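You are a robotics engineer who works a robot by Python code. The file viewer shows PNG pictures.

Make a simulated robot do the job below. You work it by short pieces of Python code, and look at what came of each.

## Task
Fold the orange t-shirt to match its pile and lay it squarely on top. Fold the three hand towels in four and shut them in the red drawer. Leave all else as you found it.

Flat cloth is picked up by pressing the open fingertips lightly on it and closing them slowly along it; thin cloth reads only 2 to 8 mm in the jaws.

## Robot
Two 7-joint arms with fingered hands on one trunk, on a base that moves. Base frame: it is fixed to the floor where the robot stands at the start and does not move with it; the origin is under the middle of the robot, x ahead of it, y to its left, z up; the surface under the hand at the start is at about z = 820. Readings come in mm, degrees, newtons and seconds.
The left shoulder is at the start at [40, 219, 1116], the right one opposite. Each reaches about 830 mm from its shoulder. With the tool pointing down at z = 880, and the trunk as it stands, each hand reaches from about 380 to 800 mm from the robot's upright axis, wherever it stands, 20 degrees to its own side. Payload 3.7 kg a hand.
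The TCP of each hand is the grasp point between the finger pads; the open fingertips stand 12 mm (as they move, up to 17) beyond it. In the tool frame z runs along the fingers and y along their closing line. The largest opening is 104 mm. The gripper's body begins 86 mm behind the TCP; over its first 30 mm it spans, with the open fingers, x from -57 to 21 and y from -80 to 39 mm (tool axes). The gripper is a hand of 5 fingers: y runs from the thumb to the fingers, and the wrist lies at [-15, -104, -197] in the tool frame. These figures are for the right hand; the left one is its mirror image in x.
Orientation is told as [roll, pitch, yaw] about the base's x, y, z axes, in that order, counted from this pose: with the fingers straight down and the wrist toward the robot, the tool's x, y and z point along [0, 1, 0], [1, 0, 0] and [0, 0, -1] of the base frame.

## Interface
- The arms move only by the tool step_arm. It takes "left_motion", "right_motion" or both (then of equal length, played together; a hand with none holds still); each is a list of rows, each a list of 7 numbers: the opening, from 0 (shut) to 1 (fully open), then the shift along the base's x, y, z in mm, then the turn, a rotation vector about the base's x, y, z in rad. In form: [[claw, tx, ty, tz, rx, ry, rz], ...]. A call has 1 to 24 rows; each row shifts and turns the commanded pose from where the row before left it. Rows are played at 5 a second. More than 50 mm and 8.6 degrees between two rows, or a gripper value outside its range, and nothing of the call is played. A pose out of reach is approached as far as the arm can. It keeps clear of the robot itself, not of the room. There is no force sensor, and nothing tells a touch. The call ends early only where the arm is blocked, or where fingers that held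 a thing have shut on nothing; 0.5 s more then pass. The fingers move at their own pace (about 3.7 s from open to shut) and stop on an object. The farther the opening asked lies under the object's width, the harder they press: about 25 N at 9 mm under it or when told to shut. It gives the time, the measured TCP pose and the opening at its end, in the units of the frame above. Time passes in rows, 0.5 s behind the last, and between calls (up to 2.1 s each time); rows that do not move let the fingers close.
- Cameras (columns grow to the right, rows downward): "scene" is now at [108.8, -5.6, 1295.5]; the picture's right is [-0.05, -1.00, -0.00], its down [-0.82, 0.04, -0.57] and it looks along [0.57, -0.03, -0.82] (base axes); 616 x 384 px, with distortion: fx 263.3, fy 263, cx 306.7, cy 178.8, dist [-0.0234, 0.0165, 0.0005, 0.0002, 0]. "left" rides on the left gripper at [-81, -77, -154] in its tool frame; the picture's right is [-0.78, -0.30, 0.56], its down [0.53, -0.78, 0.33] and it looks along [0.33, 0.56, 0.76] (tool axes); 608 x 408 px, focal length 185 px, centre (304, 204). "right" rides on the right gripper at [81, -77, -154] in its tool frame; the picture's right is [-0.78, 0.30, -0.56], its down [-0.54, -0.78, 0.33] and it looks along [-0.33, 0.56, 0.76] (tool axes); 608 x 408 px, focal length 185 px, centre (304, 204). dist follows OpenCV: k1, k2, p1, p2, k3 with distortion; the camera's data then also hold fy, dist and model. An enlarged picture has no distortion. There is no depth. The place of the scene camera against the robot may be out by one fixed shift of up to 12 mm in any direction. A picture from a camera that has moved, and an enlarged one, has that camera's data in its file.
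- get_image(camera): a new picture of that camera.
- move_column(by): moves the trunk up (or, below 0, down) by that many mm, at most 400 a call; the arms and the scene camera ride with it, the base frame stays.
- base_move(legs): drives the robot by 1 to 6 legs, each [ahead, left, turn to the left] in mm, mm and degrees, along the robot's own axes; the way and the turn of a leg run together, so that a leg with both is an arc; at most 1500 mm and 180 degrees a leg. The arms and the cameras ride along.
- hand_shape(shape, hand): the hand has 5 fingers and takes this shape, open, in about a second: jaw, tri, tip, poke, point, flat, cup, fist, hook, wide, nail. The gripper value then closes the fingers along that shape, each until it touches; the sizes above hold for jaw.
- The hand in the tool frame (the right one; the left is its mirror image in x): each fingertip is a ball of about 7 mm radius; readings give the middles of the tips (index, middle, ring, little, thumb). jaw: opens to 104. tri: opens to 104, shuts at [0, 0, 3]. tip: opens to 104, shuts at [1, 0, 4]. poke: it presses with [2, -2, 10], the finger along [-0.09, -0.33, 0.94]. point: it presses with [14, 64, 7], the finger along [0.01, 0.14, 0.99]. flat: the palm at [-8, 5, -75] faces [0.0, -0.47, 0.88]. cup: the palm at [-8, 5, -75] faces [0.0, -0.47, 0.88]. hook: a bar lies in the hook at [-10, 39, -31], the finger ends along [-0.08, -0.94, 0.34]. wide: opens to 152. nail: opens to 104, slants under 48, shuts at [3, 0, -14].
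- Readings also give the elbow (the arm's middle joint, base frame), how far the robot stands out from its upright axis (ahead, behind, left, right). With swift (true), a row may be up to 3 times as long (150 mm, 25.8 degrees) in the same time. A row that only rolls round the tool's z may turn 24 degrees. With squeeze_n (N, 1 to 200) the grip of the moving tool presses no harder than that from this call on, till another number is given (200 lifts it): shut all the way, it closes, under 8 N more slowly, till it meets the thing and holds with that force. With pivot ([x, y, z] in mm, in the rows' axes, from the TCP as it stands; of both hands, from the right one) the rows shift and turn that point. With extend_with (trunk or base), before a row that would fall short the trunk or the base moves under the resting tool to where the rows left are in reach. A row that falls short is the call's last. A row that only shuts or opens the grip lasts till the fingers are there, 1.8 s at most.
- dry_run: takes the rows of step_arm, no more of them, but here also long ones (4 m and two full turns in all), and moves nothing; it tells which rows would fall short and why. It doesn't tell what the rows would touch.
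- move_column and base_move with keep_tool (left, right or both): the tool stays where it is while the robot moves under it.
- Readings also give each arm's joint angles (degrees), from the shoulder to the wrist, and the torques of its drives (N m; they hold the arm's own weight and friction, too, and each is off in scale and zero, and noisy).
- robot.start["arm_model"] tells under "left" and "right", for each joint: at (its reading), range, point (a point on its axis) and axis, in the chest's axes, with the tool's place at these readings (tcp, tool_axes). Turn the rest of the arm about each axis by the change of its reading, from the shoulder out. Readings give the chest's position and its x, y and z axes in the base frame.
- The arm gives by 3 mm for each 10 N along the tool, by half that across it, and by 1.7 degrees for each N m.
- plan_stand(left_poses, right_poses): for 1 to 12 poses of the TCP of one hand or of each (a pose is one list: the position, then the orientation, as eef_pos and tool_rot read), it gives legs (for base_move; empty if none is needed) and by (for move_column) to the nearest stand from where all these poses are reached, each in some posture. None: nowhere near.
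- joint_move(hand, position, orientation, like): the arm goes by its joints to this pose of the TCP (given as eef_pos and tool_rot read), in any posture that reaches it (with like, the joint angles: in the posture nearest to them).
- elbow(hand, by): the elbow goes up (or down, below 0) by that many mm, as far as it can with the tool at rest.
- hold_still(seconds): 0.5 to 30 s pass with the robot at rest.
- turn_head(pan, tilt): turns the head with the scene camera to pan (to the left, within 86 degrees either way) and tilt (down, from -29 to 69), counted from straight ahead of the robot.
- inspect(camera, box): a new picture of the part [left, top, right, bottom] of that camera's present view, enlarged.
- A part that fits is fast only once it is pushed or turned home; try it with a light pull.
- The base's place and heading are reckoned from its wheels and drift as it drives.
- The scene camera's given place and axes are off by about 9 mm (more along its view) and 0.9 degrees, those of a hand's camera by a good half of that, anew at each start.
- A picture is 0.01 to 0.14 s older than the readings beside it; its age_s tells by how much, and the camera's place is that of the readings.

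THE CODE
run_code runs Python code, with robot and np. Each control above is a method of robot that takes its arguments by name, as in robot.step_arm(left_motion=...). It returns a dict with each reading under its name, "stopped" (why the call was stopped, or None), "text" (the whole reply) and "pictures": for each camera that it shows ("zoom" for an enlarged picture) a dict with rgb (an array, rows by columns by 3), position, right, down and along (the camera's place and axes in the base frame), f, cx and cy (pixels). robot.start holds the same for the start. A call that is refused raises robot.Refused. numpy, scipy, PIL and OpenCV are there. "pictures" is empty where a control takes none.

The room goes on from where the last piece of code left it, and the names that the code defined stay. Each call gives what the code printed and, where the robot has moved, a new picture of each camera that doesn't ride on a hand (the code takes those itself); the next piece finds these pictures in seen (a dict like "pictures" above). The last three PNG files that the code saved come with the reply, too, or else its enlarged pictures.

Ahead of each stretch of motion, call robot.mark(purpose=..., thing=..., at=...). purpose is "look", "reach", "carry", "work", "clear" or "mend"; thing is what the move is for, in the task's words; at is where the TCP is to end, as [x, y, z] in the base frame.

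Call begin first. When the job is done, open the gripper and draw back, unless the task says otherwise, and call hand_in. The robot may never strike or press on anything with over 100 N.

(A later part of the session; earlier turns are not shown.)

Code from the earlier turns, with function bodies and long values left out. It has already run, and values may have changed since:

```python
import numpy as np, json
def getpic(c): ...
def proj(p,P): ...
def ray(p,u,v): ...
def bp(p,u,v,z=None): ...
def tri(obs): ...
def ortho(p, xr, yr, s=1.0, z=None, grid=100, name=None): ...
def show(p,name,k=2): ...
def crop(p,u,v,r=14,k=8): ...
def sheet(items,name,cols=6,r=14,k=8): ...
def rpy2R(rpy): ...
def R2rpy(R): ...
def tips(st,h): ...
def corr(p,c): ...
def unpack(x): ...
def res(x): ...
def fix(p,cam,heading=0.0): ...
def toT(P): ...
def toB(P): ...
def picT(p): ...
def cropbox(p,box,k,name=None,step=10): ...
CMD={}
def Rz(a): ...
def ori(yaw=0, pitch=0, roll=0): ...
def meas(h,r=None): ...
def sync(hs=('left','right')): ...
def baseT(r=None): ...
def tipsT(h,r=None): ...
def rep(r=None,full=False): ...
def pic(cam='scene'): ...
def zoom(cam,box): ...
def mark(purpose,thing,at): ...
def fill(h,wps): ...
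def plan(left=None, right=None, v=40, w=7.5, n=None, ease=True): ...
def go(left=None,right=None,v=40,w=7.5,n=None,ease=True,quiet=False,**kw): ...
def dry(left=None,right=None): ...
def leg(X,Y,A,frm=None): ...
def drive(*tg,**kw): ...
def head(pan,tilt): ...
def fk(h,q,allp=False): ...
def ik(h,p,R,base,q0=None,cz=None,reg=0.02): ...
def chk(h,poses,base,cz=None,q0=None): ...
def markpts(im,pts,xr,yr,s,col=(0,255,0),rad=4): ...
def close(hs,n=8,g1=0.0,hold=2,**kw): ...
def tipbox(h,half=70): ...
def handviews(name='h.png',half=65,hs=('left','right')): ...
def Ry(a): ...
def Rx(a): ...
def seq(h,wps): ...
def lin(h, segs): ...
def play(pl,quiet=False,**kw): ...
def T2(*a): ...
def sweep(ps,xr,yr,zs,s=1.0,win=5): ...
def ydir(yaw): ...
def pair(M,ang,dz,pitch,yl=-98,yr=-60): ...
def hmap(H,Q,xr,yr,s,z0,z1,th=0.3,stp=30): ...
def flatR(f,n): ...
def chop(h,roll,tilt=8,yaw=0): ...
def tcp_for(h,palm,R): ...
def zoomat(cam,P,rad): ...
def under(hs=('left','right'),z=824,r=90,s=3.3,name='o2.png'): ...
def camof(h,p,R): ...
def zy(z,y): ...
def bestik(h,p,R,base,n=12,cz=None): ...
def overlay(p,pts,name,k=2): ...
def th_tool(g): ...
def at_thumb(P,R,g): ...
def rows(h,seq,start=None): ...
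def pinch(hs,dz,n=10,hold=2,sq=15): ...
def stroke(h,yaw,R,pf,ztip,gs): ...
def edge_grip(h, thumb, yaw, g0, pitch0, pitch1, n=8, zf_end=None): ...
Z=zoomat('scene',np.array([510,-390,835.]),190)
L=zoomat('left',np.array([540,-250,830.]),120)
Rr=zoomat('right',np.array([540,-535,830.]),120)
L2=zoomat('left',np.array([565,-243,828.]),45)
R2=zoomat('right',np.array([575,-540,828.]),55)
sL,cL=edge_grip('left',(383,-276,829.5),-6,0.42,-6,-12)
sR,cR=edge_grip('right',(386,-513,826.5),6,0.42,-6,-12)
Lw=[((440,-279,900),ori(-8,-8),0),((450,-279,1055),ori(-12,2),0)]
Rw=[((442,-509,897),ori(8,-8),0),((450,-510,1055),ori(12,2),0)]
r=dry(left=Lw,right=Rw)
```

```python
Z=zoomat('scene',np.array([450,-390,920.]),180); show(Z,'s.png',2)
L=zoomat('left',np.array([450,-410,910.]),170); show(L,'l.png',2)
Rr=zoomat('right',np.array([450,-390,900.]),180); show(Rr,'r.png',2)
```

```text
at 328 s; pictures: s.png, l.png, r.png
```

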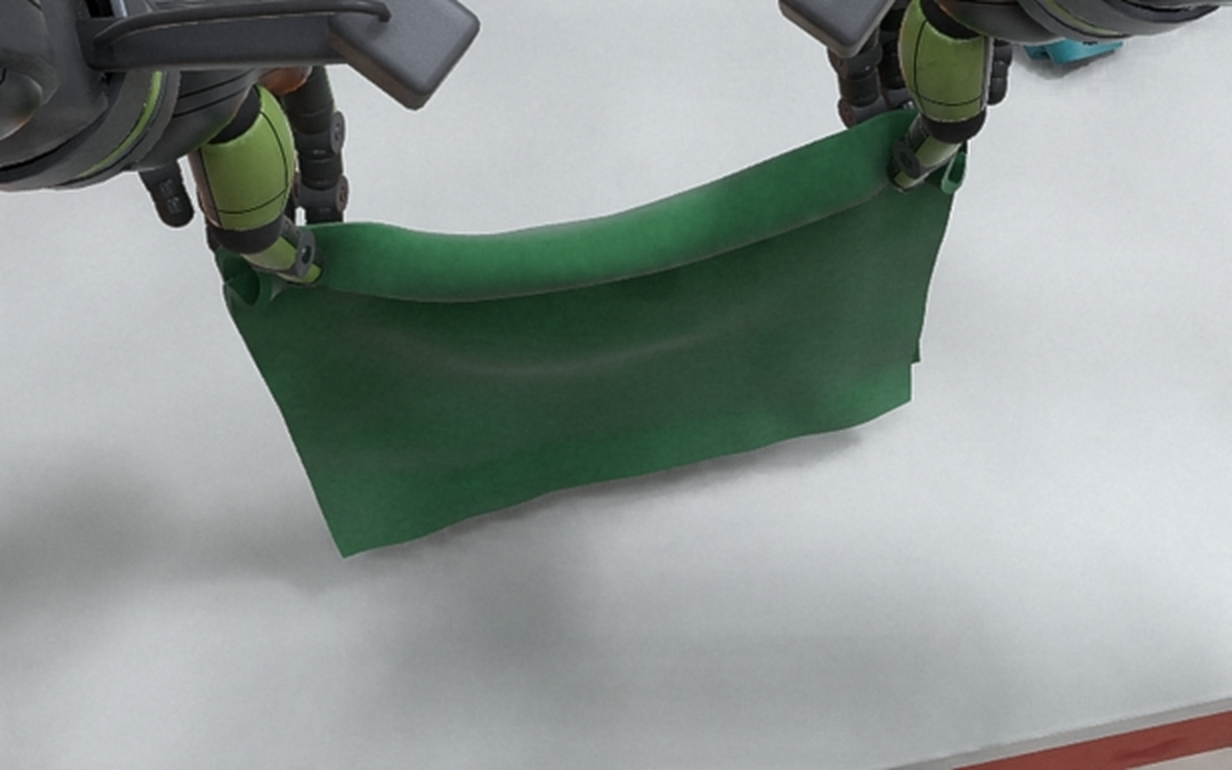

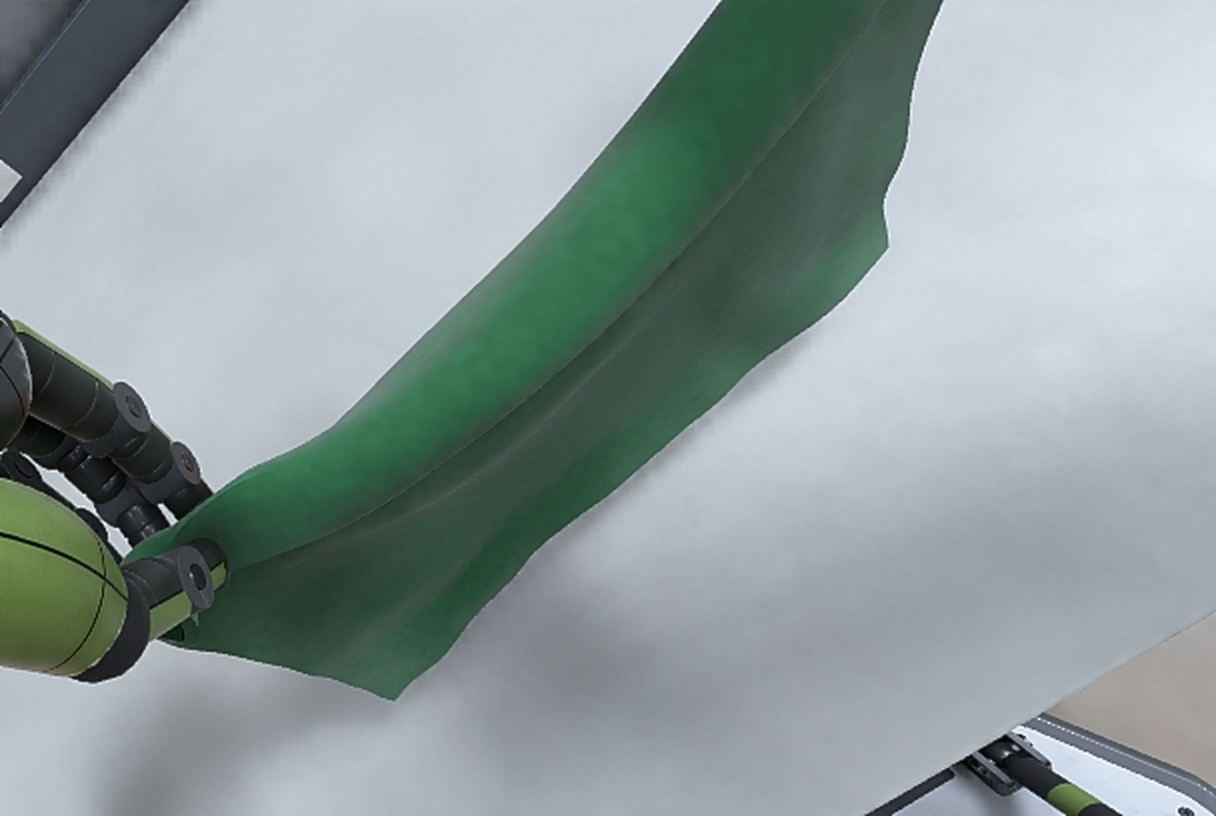

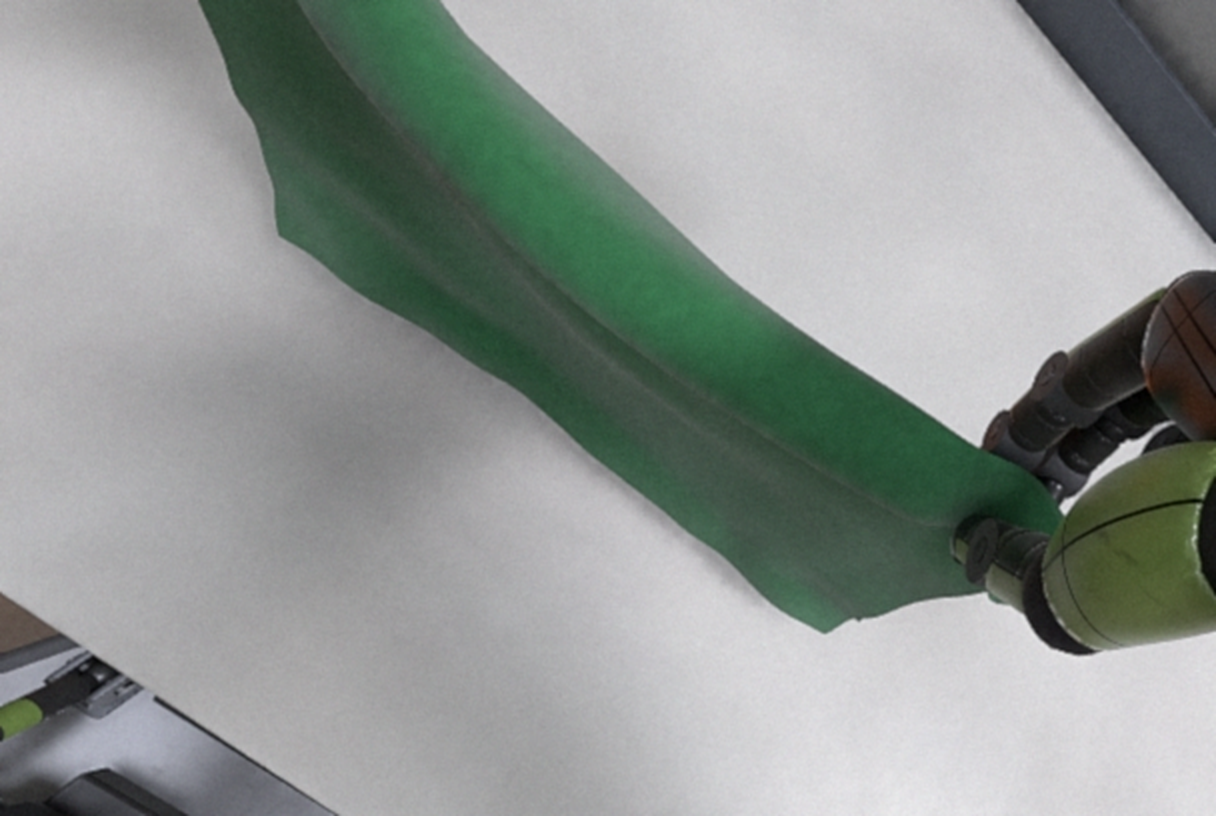

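```python
Lw=[((395,-279,1028),ori(-22,10),0),((420,-279,990),ori(-18,8),0),((490,-279,920),ori(-12,6),0),((572,-279,850),ori(-8,6),0)]
Rw=[((395,-511,1028),ori(22,10),0),((420,-511,990),ori(18,8),0),((490,-511,920),ori(12,6),0),((572,-511,847),ori(8,6),0)]
r=dry(left=Lw,right=Rw)
if r['text'].startswith('every row'):
    mark('mend','green towel',Lw[-1][0])
    go(left=Lw,right=Rw,v=24,quiet=True)
    play({h:lin(h,[(CMD[h][0]+(Rz(y)@np.array([24.,0,6])),None,0.5,5)]) for h,y in (('left',-8),('right',8))})
    Z=zoomat('scene',np.array([510,-390,835.]),200); show(Z,'s.png',2)
    handviews(half=110)
    L=zoomat('left',meas('right')[0]+[-20,30,0],100); show(L,'l.png',2)
```

```text
every row is in reach
left fingertips at the last pose, as now bent (base frame): [[640.0, -105.0, 844.0], [636.0, -88.0, 845.0], [629.0, -72.0, 849.0], [631.0, -56.0, 862.0], [623.0, -104.0, 849.0]]
right fingertips at the last pose, as now bent (base frame): [[703.0, -314.0, 840.0], [709.0, -331.0, 841.0], [711.0, -348.0, 846.0], [720.0, -361.0, 857.0], [688.0, -326.0, 845.0]]
t 335.1 stopped: None base [  40.38 -348.55   -0.1 ] chest z 1227.9
  left T [ 595.6 -281.   855.6] rpy [ 0.4  6.3 -8.3] err [-0.2  1.3 -0.4] w 51.4 tipz [848.1 848.1 852.  864.1 855.5] elb [ 345.  -15. 1093.]
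  right T [ 596.4 -508.5  851.8] rpy [-0.3  5.8  7.9] err [ 0.6 -0.8 -1.2] w 51.0 tipz [844.3 845.1 848.7 860.6 852.6] elb [ 326. -748. 1137.]
at 335 s; pictures: scene, s.png, h.png, l.png
```

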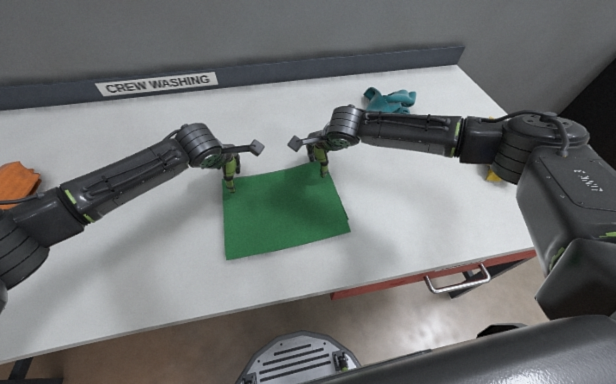

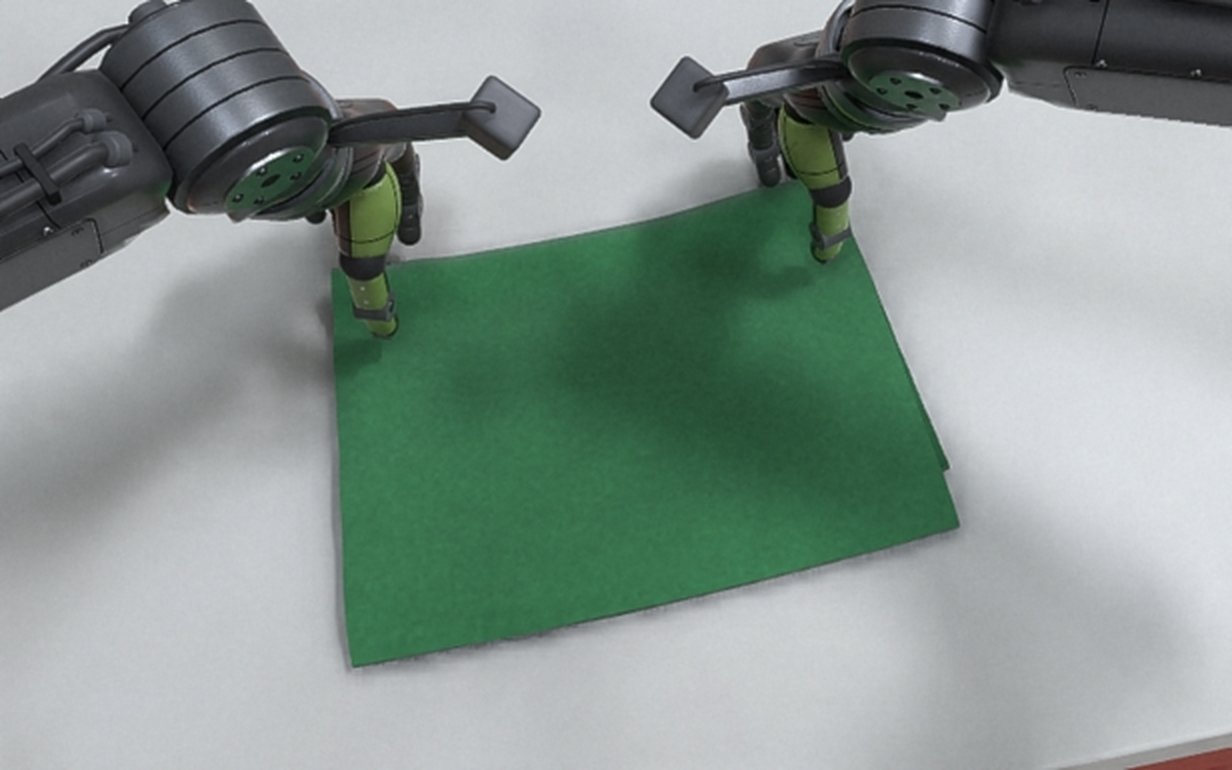

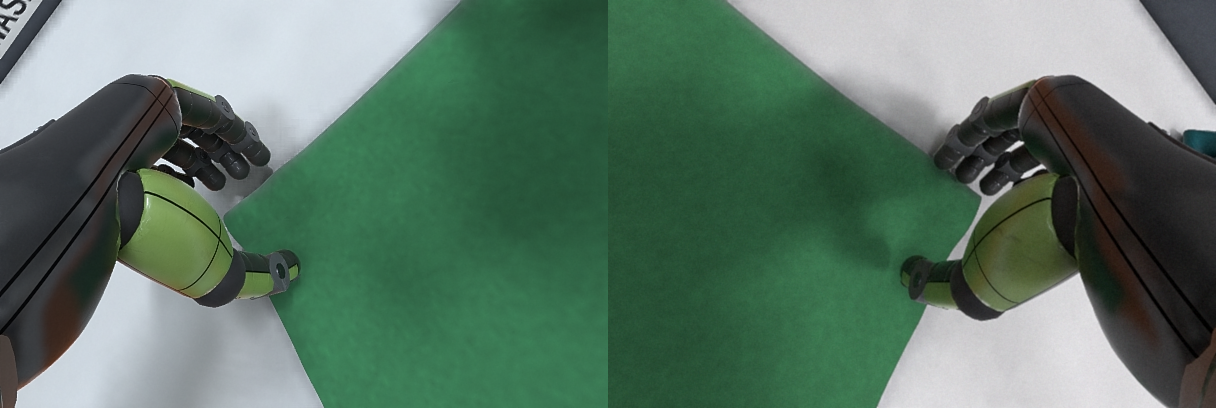

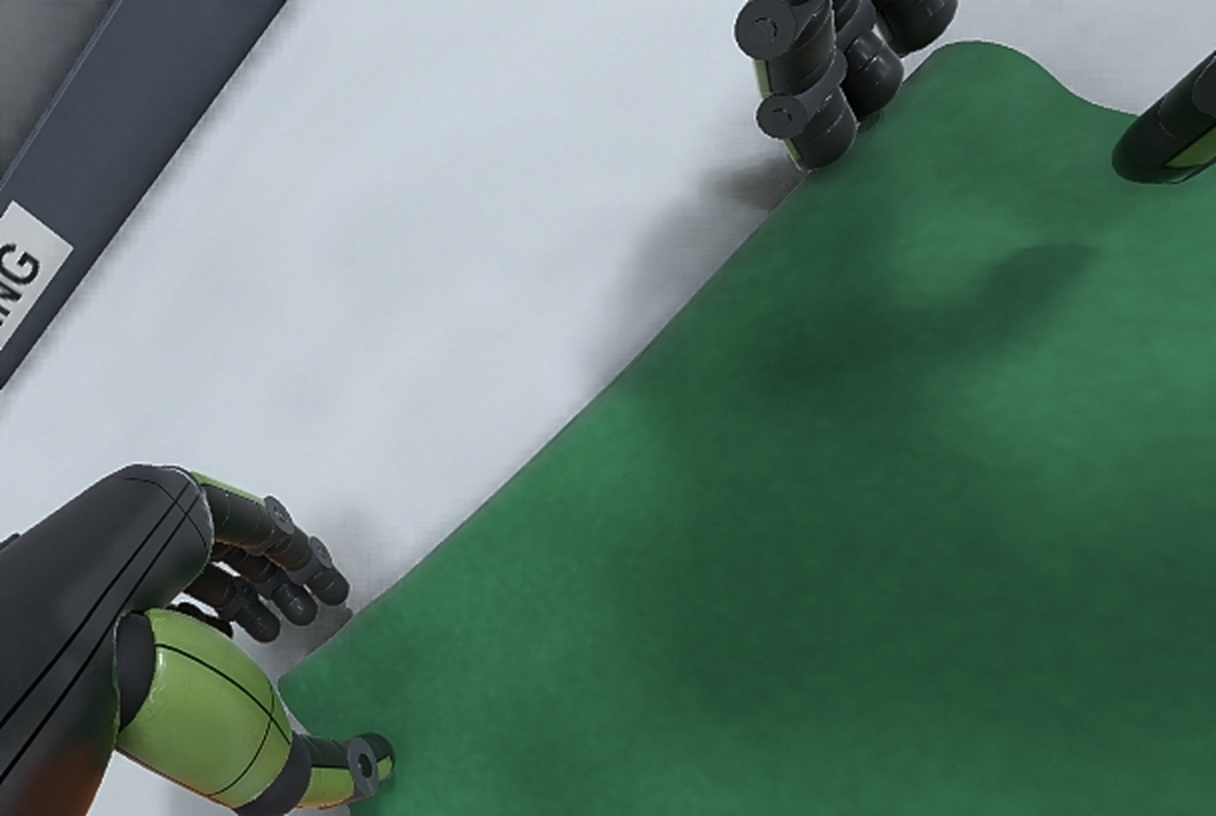

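```python
for nm,u,v in (('nl',353,666),('nr',959,525),('lowr',948,468),('fl',332,268)): print(nm,bp(Z,u/2,v/2,830).round(0))
Lw=[((570,-270,890),ori(-25,2),0.45),((435,-262,872),ori(-90,-6),0.45)]
Rw=[((600,-490,895),ori(25,4),0.45),((575,-266,872),ori(90,5),0.45)]
r=dry(left=Lw,right=Rw)
if r['text'].startswith('every row'):
    mark('reach','green towel',Lw[-1][0])
    go(left=Lw,right=Rw,v=32,w=8)
    under(z=830,r=90)
    Z=zoomat('scene',np.array([510,-390,835.]),200); show(Z,'s.png',2)
```

```text
nl [ 390. -248.  830.]
nr [ 400. -542.  830.]
lowr [ 431. -546.  830.]
fl [ 626. -243.  830.]
every row is in reach
left fingertips at the last pose, as now bent (base frame): [[496.0, -157.0, 871.0], [512.0, -152.0, 871.0], [528.0, -147.0, 875.0], [543.0, -143.0, 887.0], [482.0, -92.0, 865.0]]
right fingertips at the last pose, as now bent (base frame): [[613.0, -61.0, 864.0], [629.0, -55.0, 864.0], [645.0, -50.0, 868.0], [658.0, -43.0, 880.0], [637.0, -122.0, 871.0]]
t 338.6 stopped: None base [  40.38 -348.55   -0.1 ] chest z 1228.8
  left T [ 435.2 -259.9  871.7] rpy [  0.3  -5.9 -90.1] err [ 0.2  2.1 -0.3] w 46.6 tipz [871.  870.8 874.9 886.6 865.1] elb [ 276.   95. 1117.]
  right T [ 575.3 -266.5  870.6] rpy [-0.2  4.9 89.7] err [ 0.3 -0.5 -1.4] w 47.2 tipz [863.5 863.8 868.  880.1 870. ] elb [ 382. -560. 1129.]
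at 339 s; pictures: scene, o2.png, s.png
```

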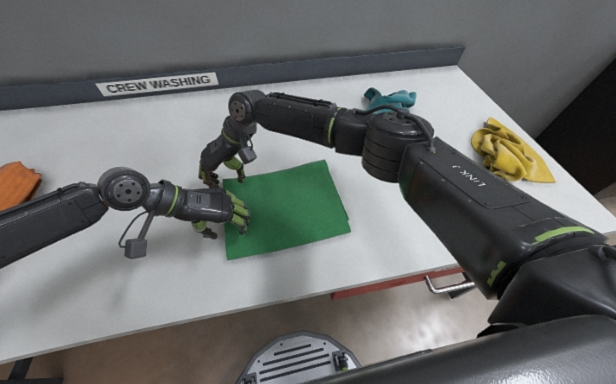

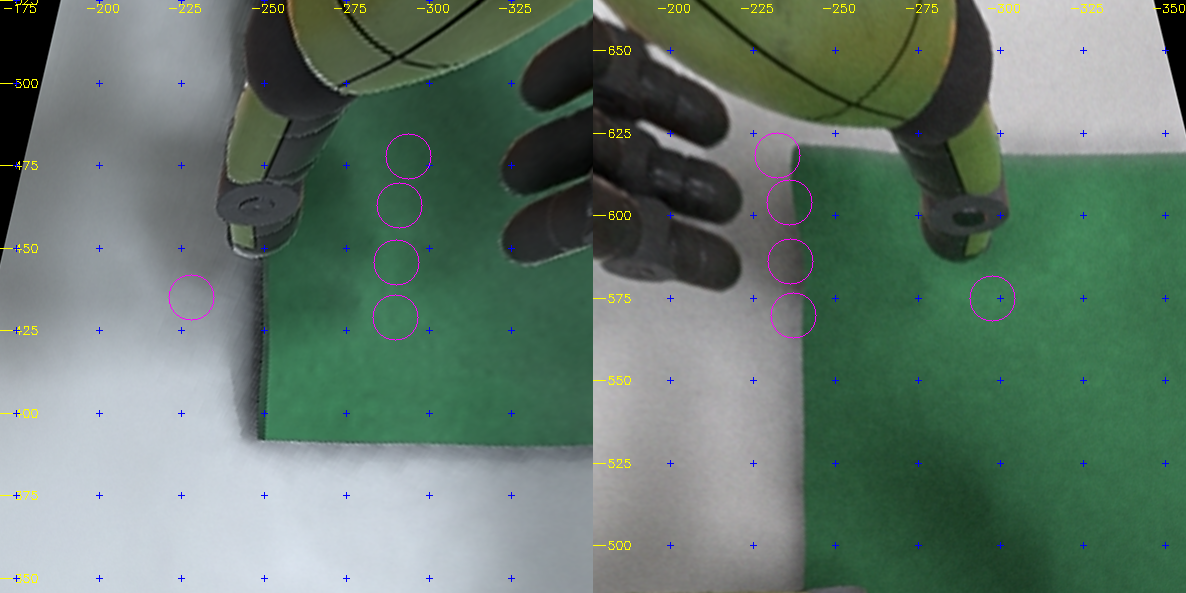

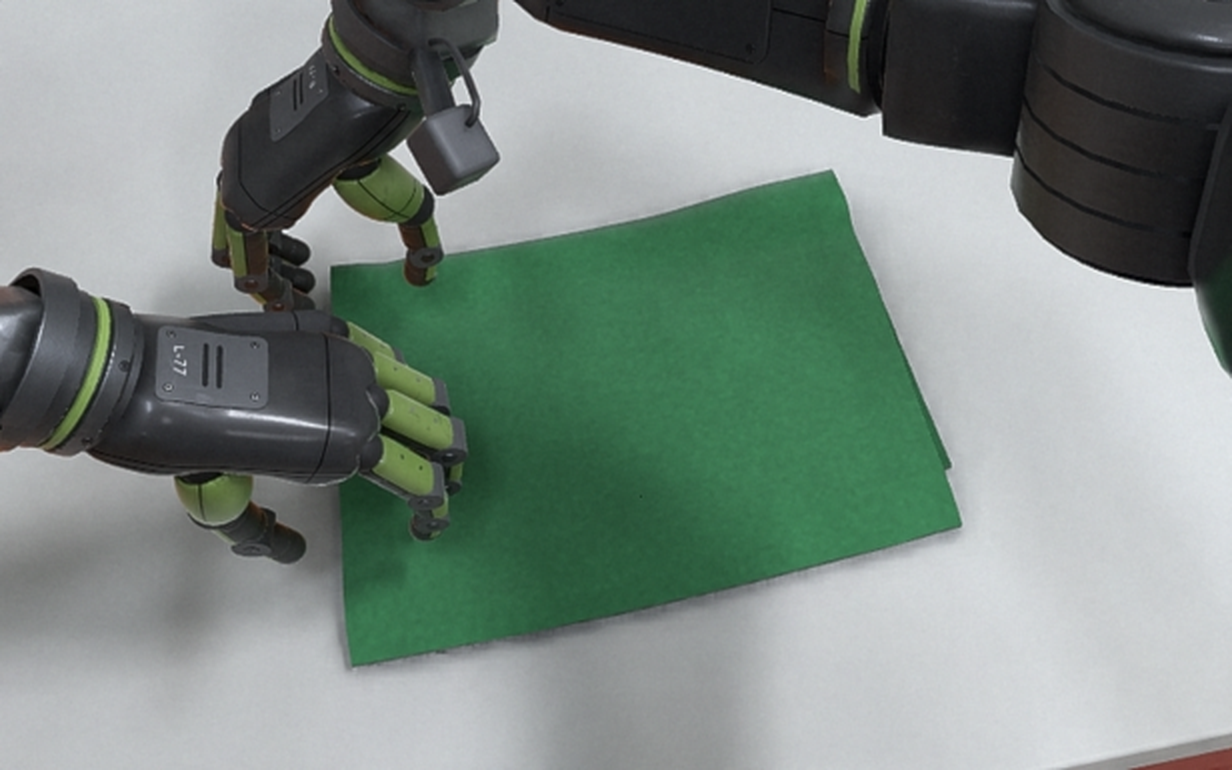

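```python
def edge_grip_f(h,fing,yaw,g0,pitch0,pitch1,n=8):
    # mirror case: the fingers stand outside on the table, the thumb stays still on the cloth
    R0=ori(yaw,pitch0); p0=np.array(fing,float)-R0@np.array([0,8+52*g0,4.]); Tb=p0+R0@th_tool(g0); out=[]
    for f_ in np.linspace(0,1,n+1)[1:]:
        g=g0*(1-f_); R=ori(yaw,pitch0+(pitch1-pitch0)*f_); gy=max(g,0.08)
        p=Tb-R@th_tool(gy); F=p+R@np.array([0,8+52*gy,4.])
        zt=fing[2]+max(0,f_-0.5)*2*6
        p=p+[0,0,max(0,zt-F[2])]
        out.append((p,R,g))
    return (p0,R0,g0),out
sL,cL=edge_grip('left',(445,-241.5,829.5),-90,0.45,-6,-10)
sR,cR=edge_grip_f('right',(575,-230,826),90,0.45,5.5,8)
mark('reach','green towel',sL[0])
go(left=[(sL[0]+[0,0,12],sL[1],None),sL],right=[(sR[0]+[0,0,12],sR[1],None),sR],v=15)
print(tipsT('left').round(0),tipsT('right').round(0))
handviews(half=70)
```

```text
t 339.8 stopped: None base [  40.38 -348.55   -0.1 ] chest z 1228.2
  left T [ 444.9 -271.1  836.4] rpy [  0.3  -5.9 -90.2] err [-0.1  1.3  0.1] w 46.6 tipz [835.7 835.5 839.6 851.3 829.8] elb [ 286.   78. 1101.]
  right T [ 575.8 -261.   832.5] rpy [ 0.   5.5 89.7] err [ 0.8 -0.1 -0.5] w 47.3 tipz [825.1 825.4 829.4 841.5 832.3] elb [ 376. -538. 1115.]
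[[ 439. -301.  836.]
 [ 455. -301.  836.]
 [ 473. -302.  840.]
 [ 487. -305.  851.]
 [ 445. -239.  830.]] [[ 570. -232.  825.]
 [ 587. -231.  825.]
 [ 605. -230.  829.]
 [ 619. -227.  842.]
 [ 575. -292.  832.]]
at 340 s; pictures: scene, h.png
```

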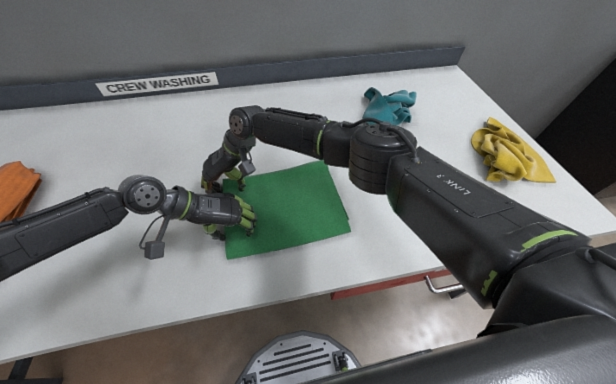

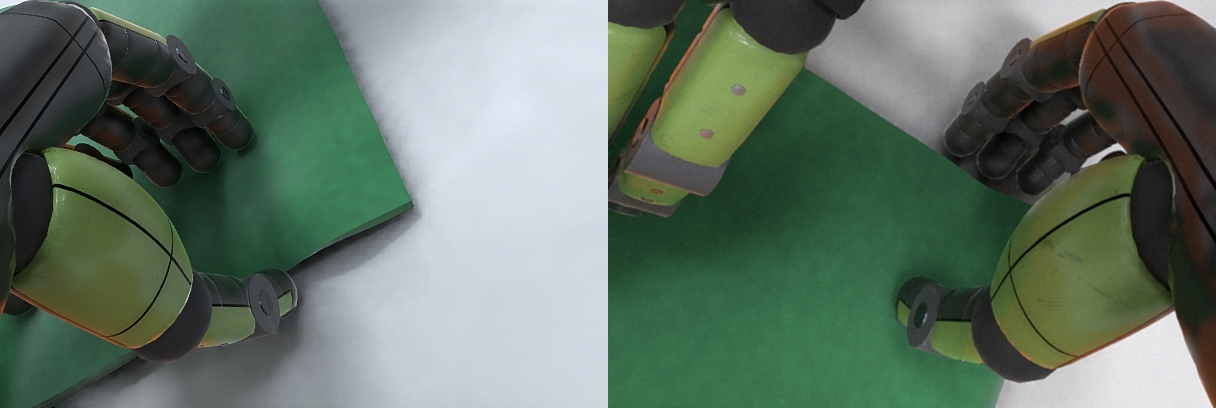

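```python
def shift(sq,d): return [(p+np.array(d,float),R,g) for p,R,g in sq]
play({'left':shift([sL]+cL+[cL[-1]]*2,(0,0,-2.5)),'right':shift([sR]+cR+[cR[-1]]*2,(0,0,-3))},squeeze_n=15)
print(tipsT('left').round(0),tipsT('right').round(0))
handviews(half=90)
Z=zoomat('scene',np.array([510,-350,835.]),170); show(Z,'s.png',2)
```

```text
t 342.5 stopped: None base [  40.38 -348.55   -0.1 ] chest z 1228.2
  left T [ 445.  -289.6  838. ] rpy [  0.3  -9.9 -90.1] err [-0.   1.8 -0.6] w 13.4 tipz [836.  836.8 840.3 852.2 835.7] elb [ 285.   73. 1091.]
  right T [ 575.  -280.5  833.4] rpy [-0.1  7.8 89.7] err [-0.  -0.5 -1.3] w 10.8 tipz [828.1 828.6 830.8 843.9 833.6] elb [ 378. -553. 1118.]
[[ 439. -304.  836.]
 [ 456. -303.  837.]
 [ 473. -298.  840.]
 [ 487. -298.  852.]
 [ 443. -283.  836.]] [[ 569. -270.  828.]
 [ 587. -270.  829.]
 [ 602. -272.  831.]
 [ 617. -269.  844.]
 [ 574. -286.  834.]]
at 342 s; pictures: scene, h.png, s.png
```

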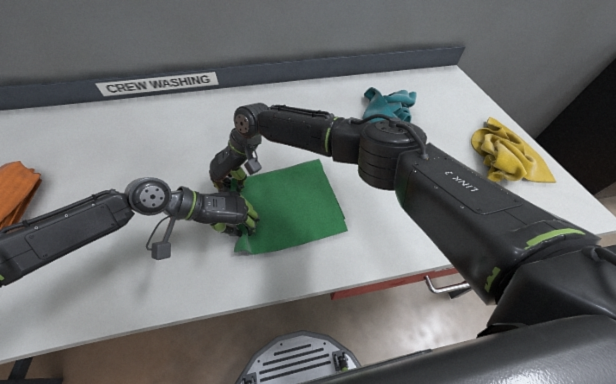

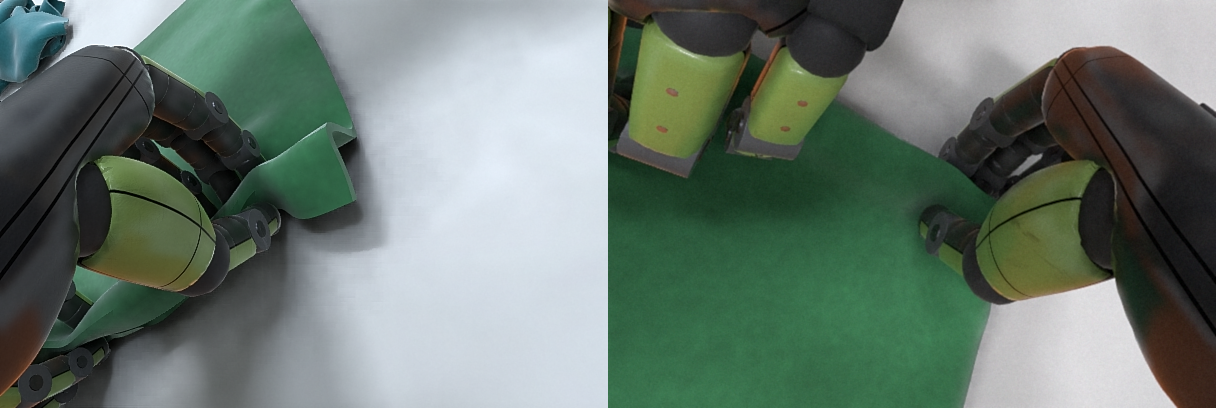

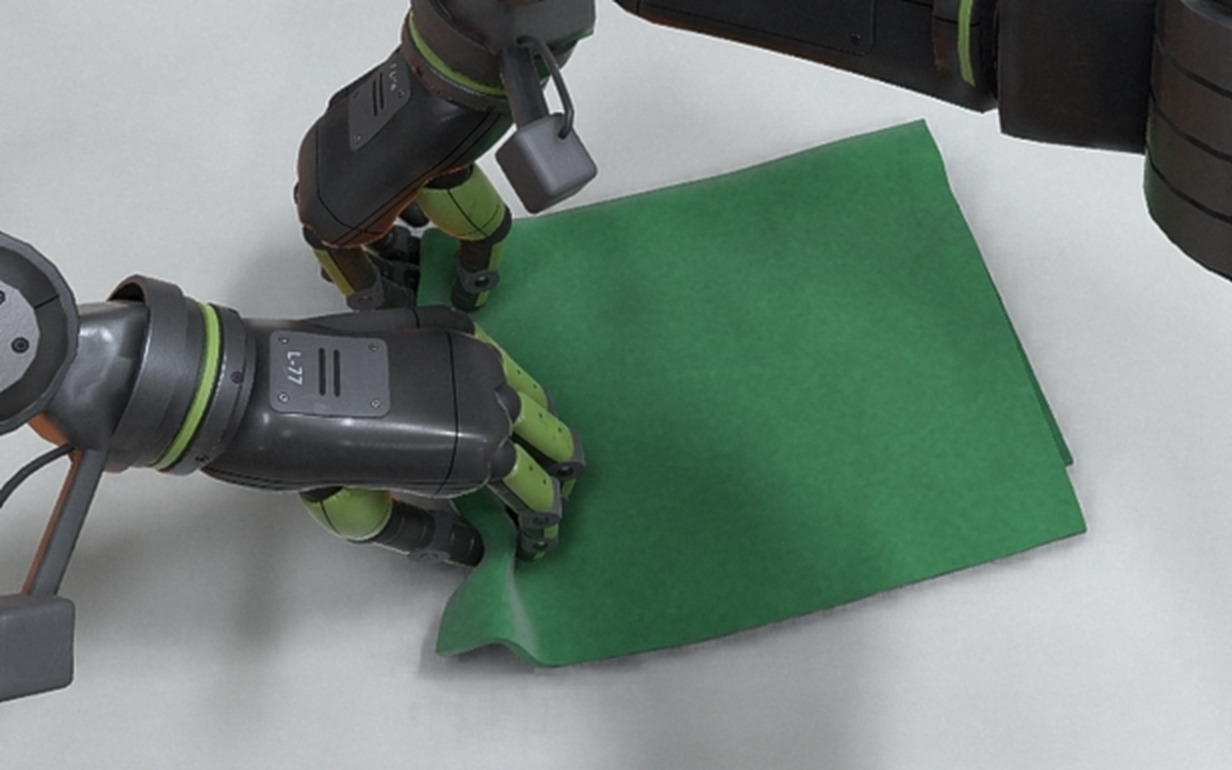

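```python
L=zoomat('left',meas('right')[0],50); show(L,'l.png',2)
Rr=zoomat('right',meas('right')[0],45); show(Rr,'r.png',2)
```

```text
at 342 s; pictures: l.png, r.png
```

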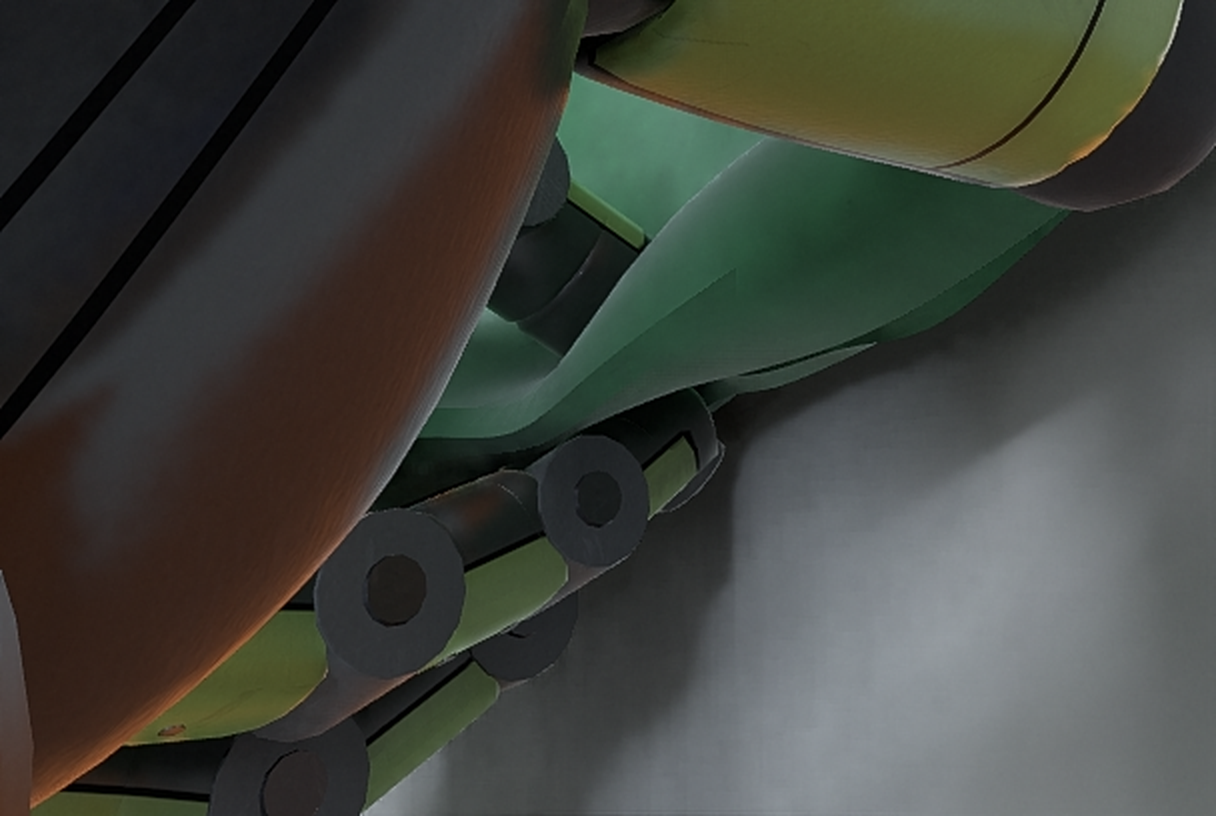

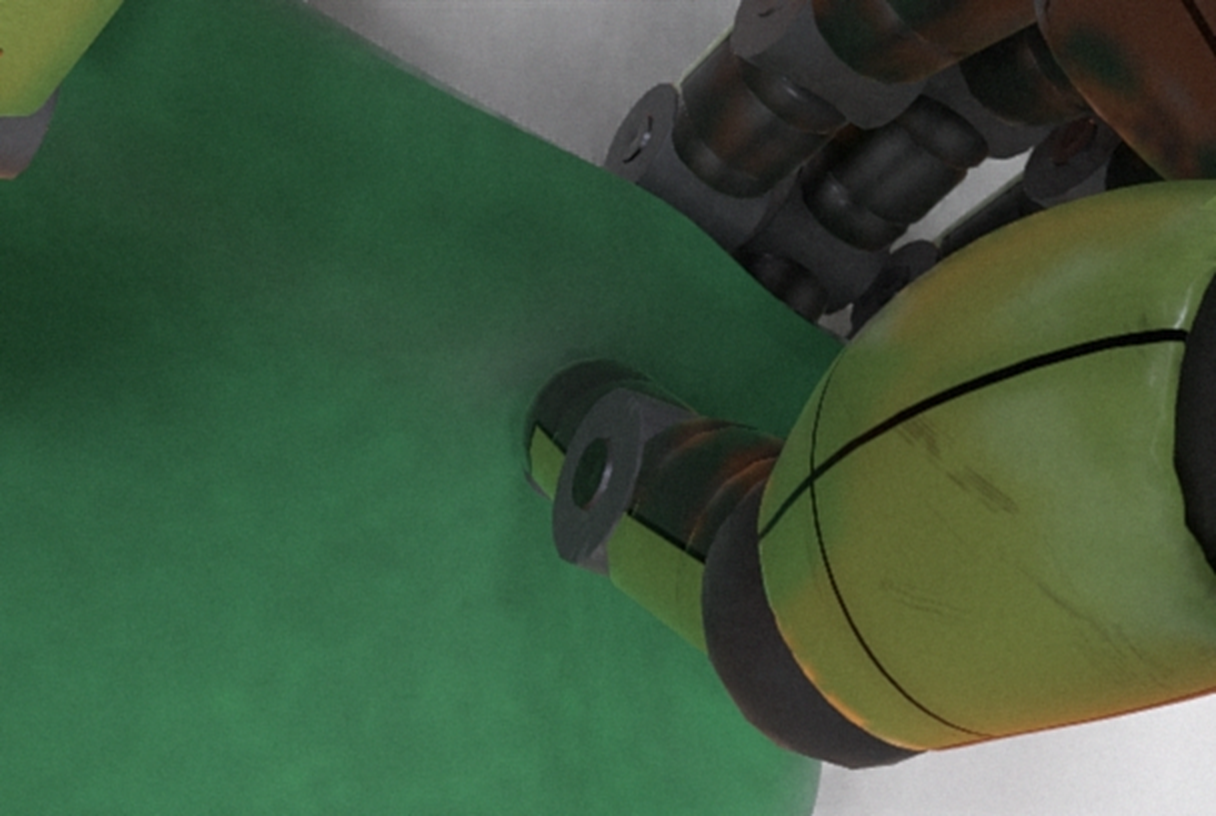

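```python
a_=bp(Z,1085/2,532/2,830); b_=bp(Z,1072/2,463/2,826); c_=bp(Z,922/2,121/2,835); print(a_.round(0),b_.round(0),c_.round(0), bp(Z,545/2,667/2,830).round(0))
u_=(c_-a_)[:2]; u_/=np.linalg.norm(u_); ang=np.degrees(np.arctan2(u_[1],u_[0])); print(ang)
n_=np.array([-u_[1],u_[0]])   # inward (to the left)
eL=a_[:2]+u_*52+n_*44; eR=a_[:2]+u_*182+n_*42; print(eL,eR)
def arc(h,e,zend,yaw0,yaw1,pit1):
    p0=CMD[h][0]; out=[]
    for f_,zz in ((0.06,875),(0.25,915),(0.5,928),(0.78,905),(0.97,zend)):
        xy=p0[:2]+(e-p0[:2])*f_
        out.append(((xy[0],xy[1],zz),ori(yaw0+(yaw1-yaw0)*f_,pit1),0))
    return out
Lw=arc('left',eL,872,-90,-90+ang,0); Rw=arc('right',eR,869,90,90+ang,0)
r=dry(left=Lw,right=Rw)
if r['text'].startswith('every row'):
    mark('work','green towel',Lw[-1][0])
    go(left=Lw,right=Rw,v=24)
    Z=zoomat('scene',np.array([510,-450,835.]),170); show(Z,'s.png',2)
    L=pic('left'); show(L,'l.png',2)
    Rr=pic('right'); show(Rr,'r.png',2)
```

```text
[ 403. -533.  830.] [ 437. -539.  826.] [ 639. -520.  835.] [ 391. -305.  830.]
3.0642472811648473
[ 452.08 -486.44] [ 582.   -481.49]
every row is in reach
left fingertips at the last pose, as now bent (base frame): [[570.0, -343.0, 868.0], [586.0, -337.0, 869.0], [600.0, -327.0, 872.0], [614.0, -324.0, 884.0], [567.0, -322.0, 871.0]]
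right fingertips at the last pose, as now bent (base frame): [[685.0, -279.0, 864.0], [701.0, -274.0, 865.0], [717.0, -270.0, 867.0], [731.0, -264.0, 880.0], [695.0, -294.0, 867.0]]
t 346.5 stopped: None base [  40.38 -348.55   -0.1 ] chest z 1228.5
  left T [ 452.2 -479.5  871.7] rpy [  0.    0.3 -87.1] err [ 0.3  1.1 -0.3] w 11.9 tipz [867.5 868.8 870.7 883.6 870.6] elb [ 374.  -96. 1110.]
  right T [ 581.6 -475.3  867.8] rpy [-0.2 -0.  92.8] err [-0.2  0.2 -1.2] w 4.7 tipz [862.9 863.8 866.9 880.2 865.6] elb [ 343. -712. 1122.]
at 347 s; pictures: scene, s.png, l.png, r.png
```

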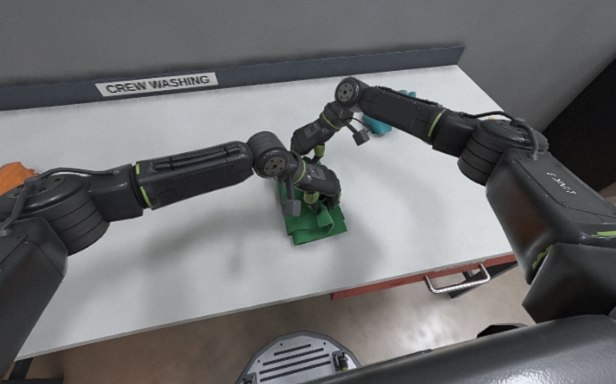

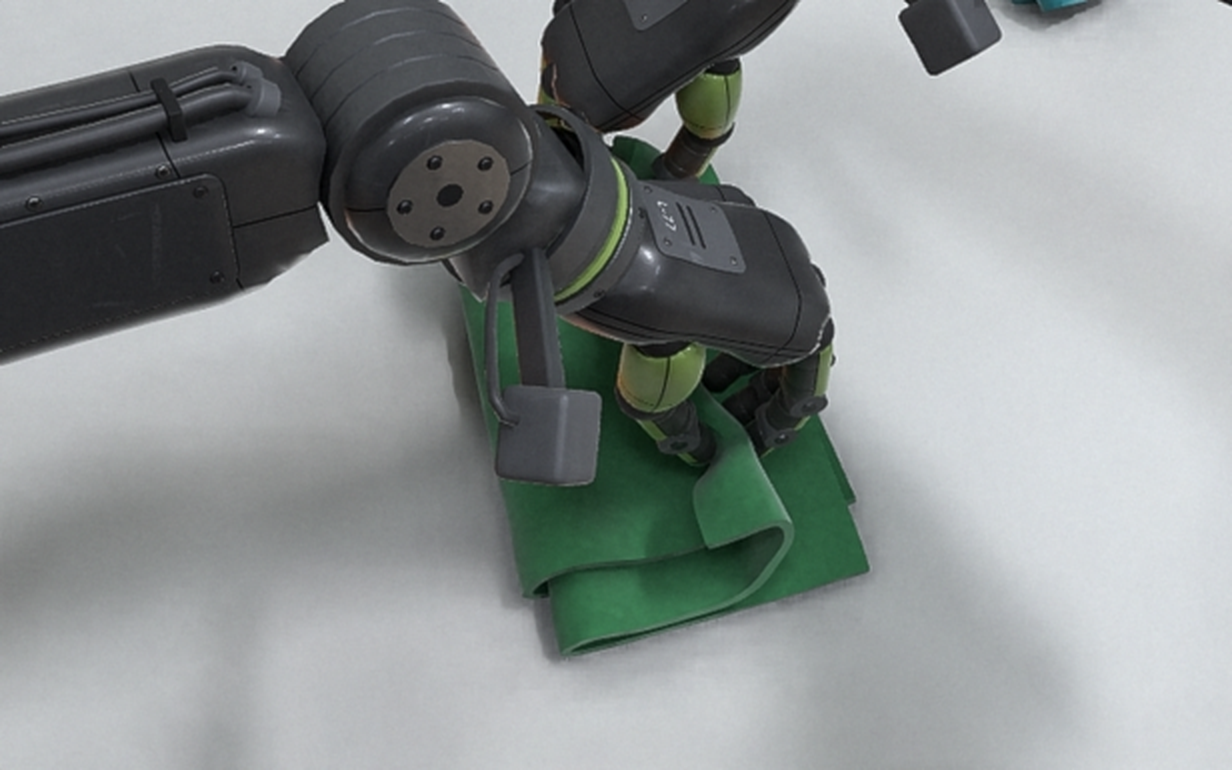

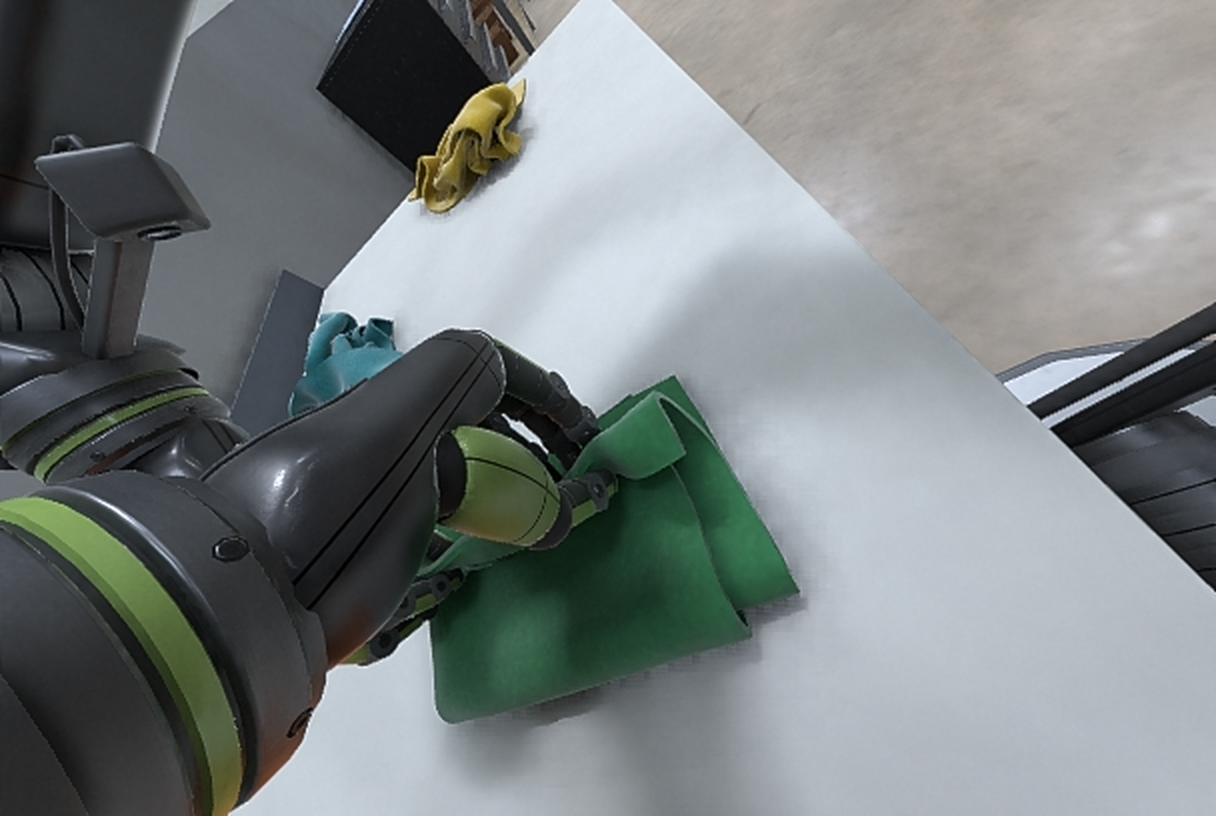

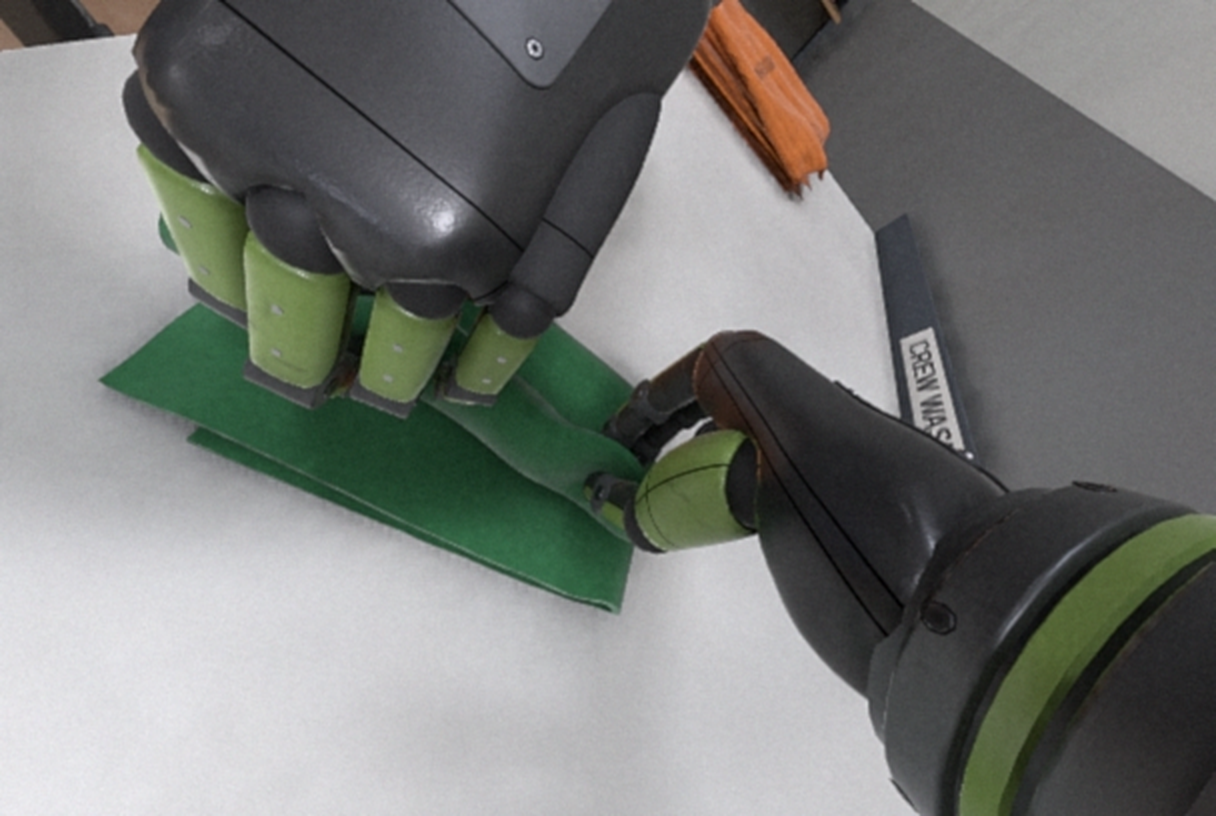

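```python
print('inner fold',T2((Z,562,655),(L,800,593)))
print('outer fold',T2((Z,527,597),(L,751,634)))
print('right edge',T2((Z,869,571),(L,677,376),(Rr,101,380)))
print('lip corner',T2((Z,706,548),(L,685,457)))
print('apex',T2((Z,788,525),(L,657,392)))
print('far fold',bp(L,440/2,720/2,836).round(0), 'far right',bp(Rr,620/2,612/2,830).round(0))
```

```text
inner fold (array([ 397., -405.,  819.]), array([1.5, 1.5]))
outer fold (array([ 429., -395.,  812.]), array([1.3, 1.3]))
right edge (array([ 403., -534.,  830.]), array([0.8, 1.2, 1.7]))
lip corner (array([ 403., -463.,  883.]), array([1.9, 1.9]))
apex (array([ 401., -493.,  890.]), array([1., 1.]))
far fold [ 633. -400.  836.] far right [ 641. -517.  830.]
at 347 s; pictures: none, as the robot has not moved
```

```python
pl=np.array([452,-474,856.]); pr=np.array([582,-472,852.])
mark('work','green towel',pl)
a=lin('left',[(pl,ori(-87,5),0,3),(pl+[1,-24,6],None,0.5,5)])
b=lin('right',[(pr,ori(93,-5),0,3),(pr+[1,-24,6],None,0.5,5)])
play({'left':a,'right':b})
Z=zoomat('scene',np.array([510,-450,835.]),170); show(Z,'s.png',2)
L=pic('left'); show(L,'l.png',2)
Rr=pic('right'); show(Rr,'r.png',2)
```

```text
t 348.6 stopped: None base [  40.38 -348.55   -0.1 ] chest z 1228.6
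  left T [ 453.7 -497.   861.9] rpy [  0.    5.  -87.1] err [ 0.7  1.  -0.1] w 50.3 tipz [854.7 855.  858.  870.8 861. ] elb [ 376. -131. 1112.]
  right T [ 582.8 -496.7  856.9] rpy [-0.2 -5.4 92.7] err [-0.2 -0.7 -1.1] w 51.6 tipz [856.1 856.  860.2 871.6 851.1] elb [ 332. -720. 1108.]
at 349 s; pictures: scene, s.png, l.png, r.png
```

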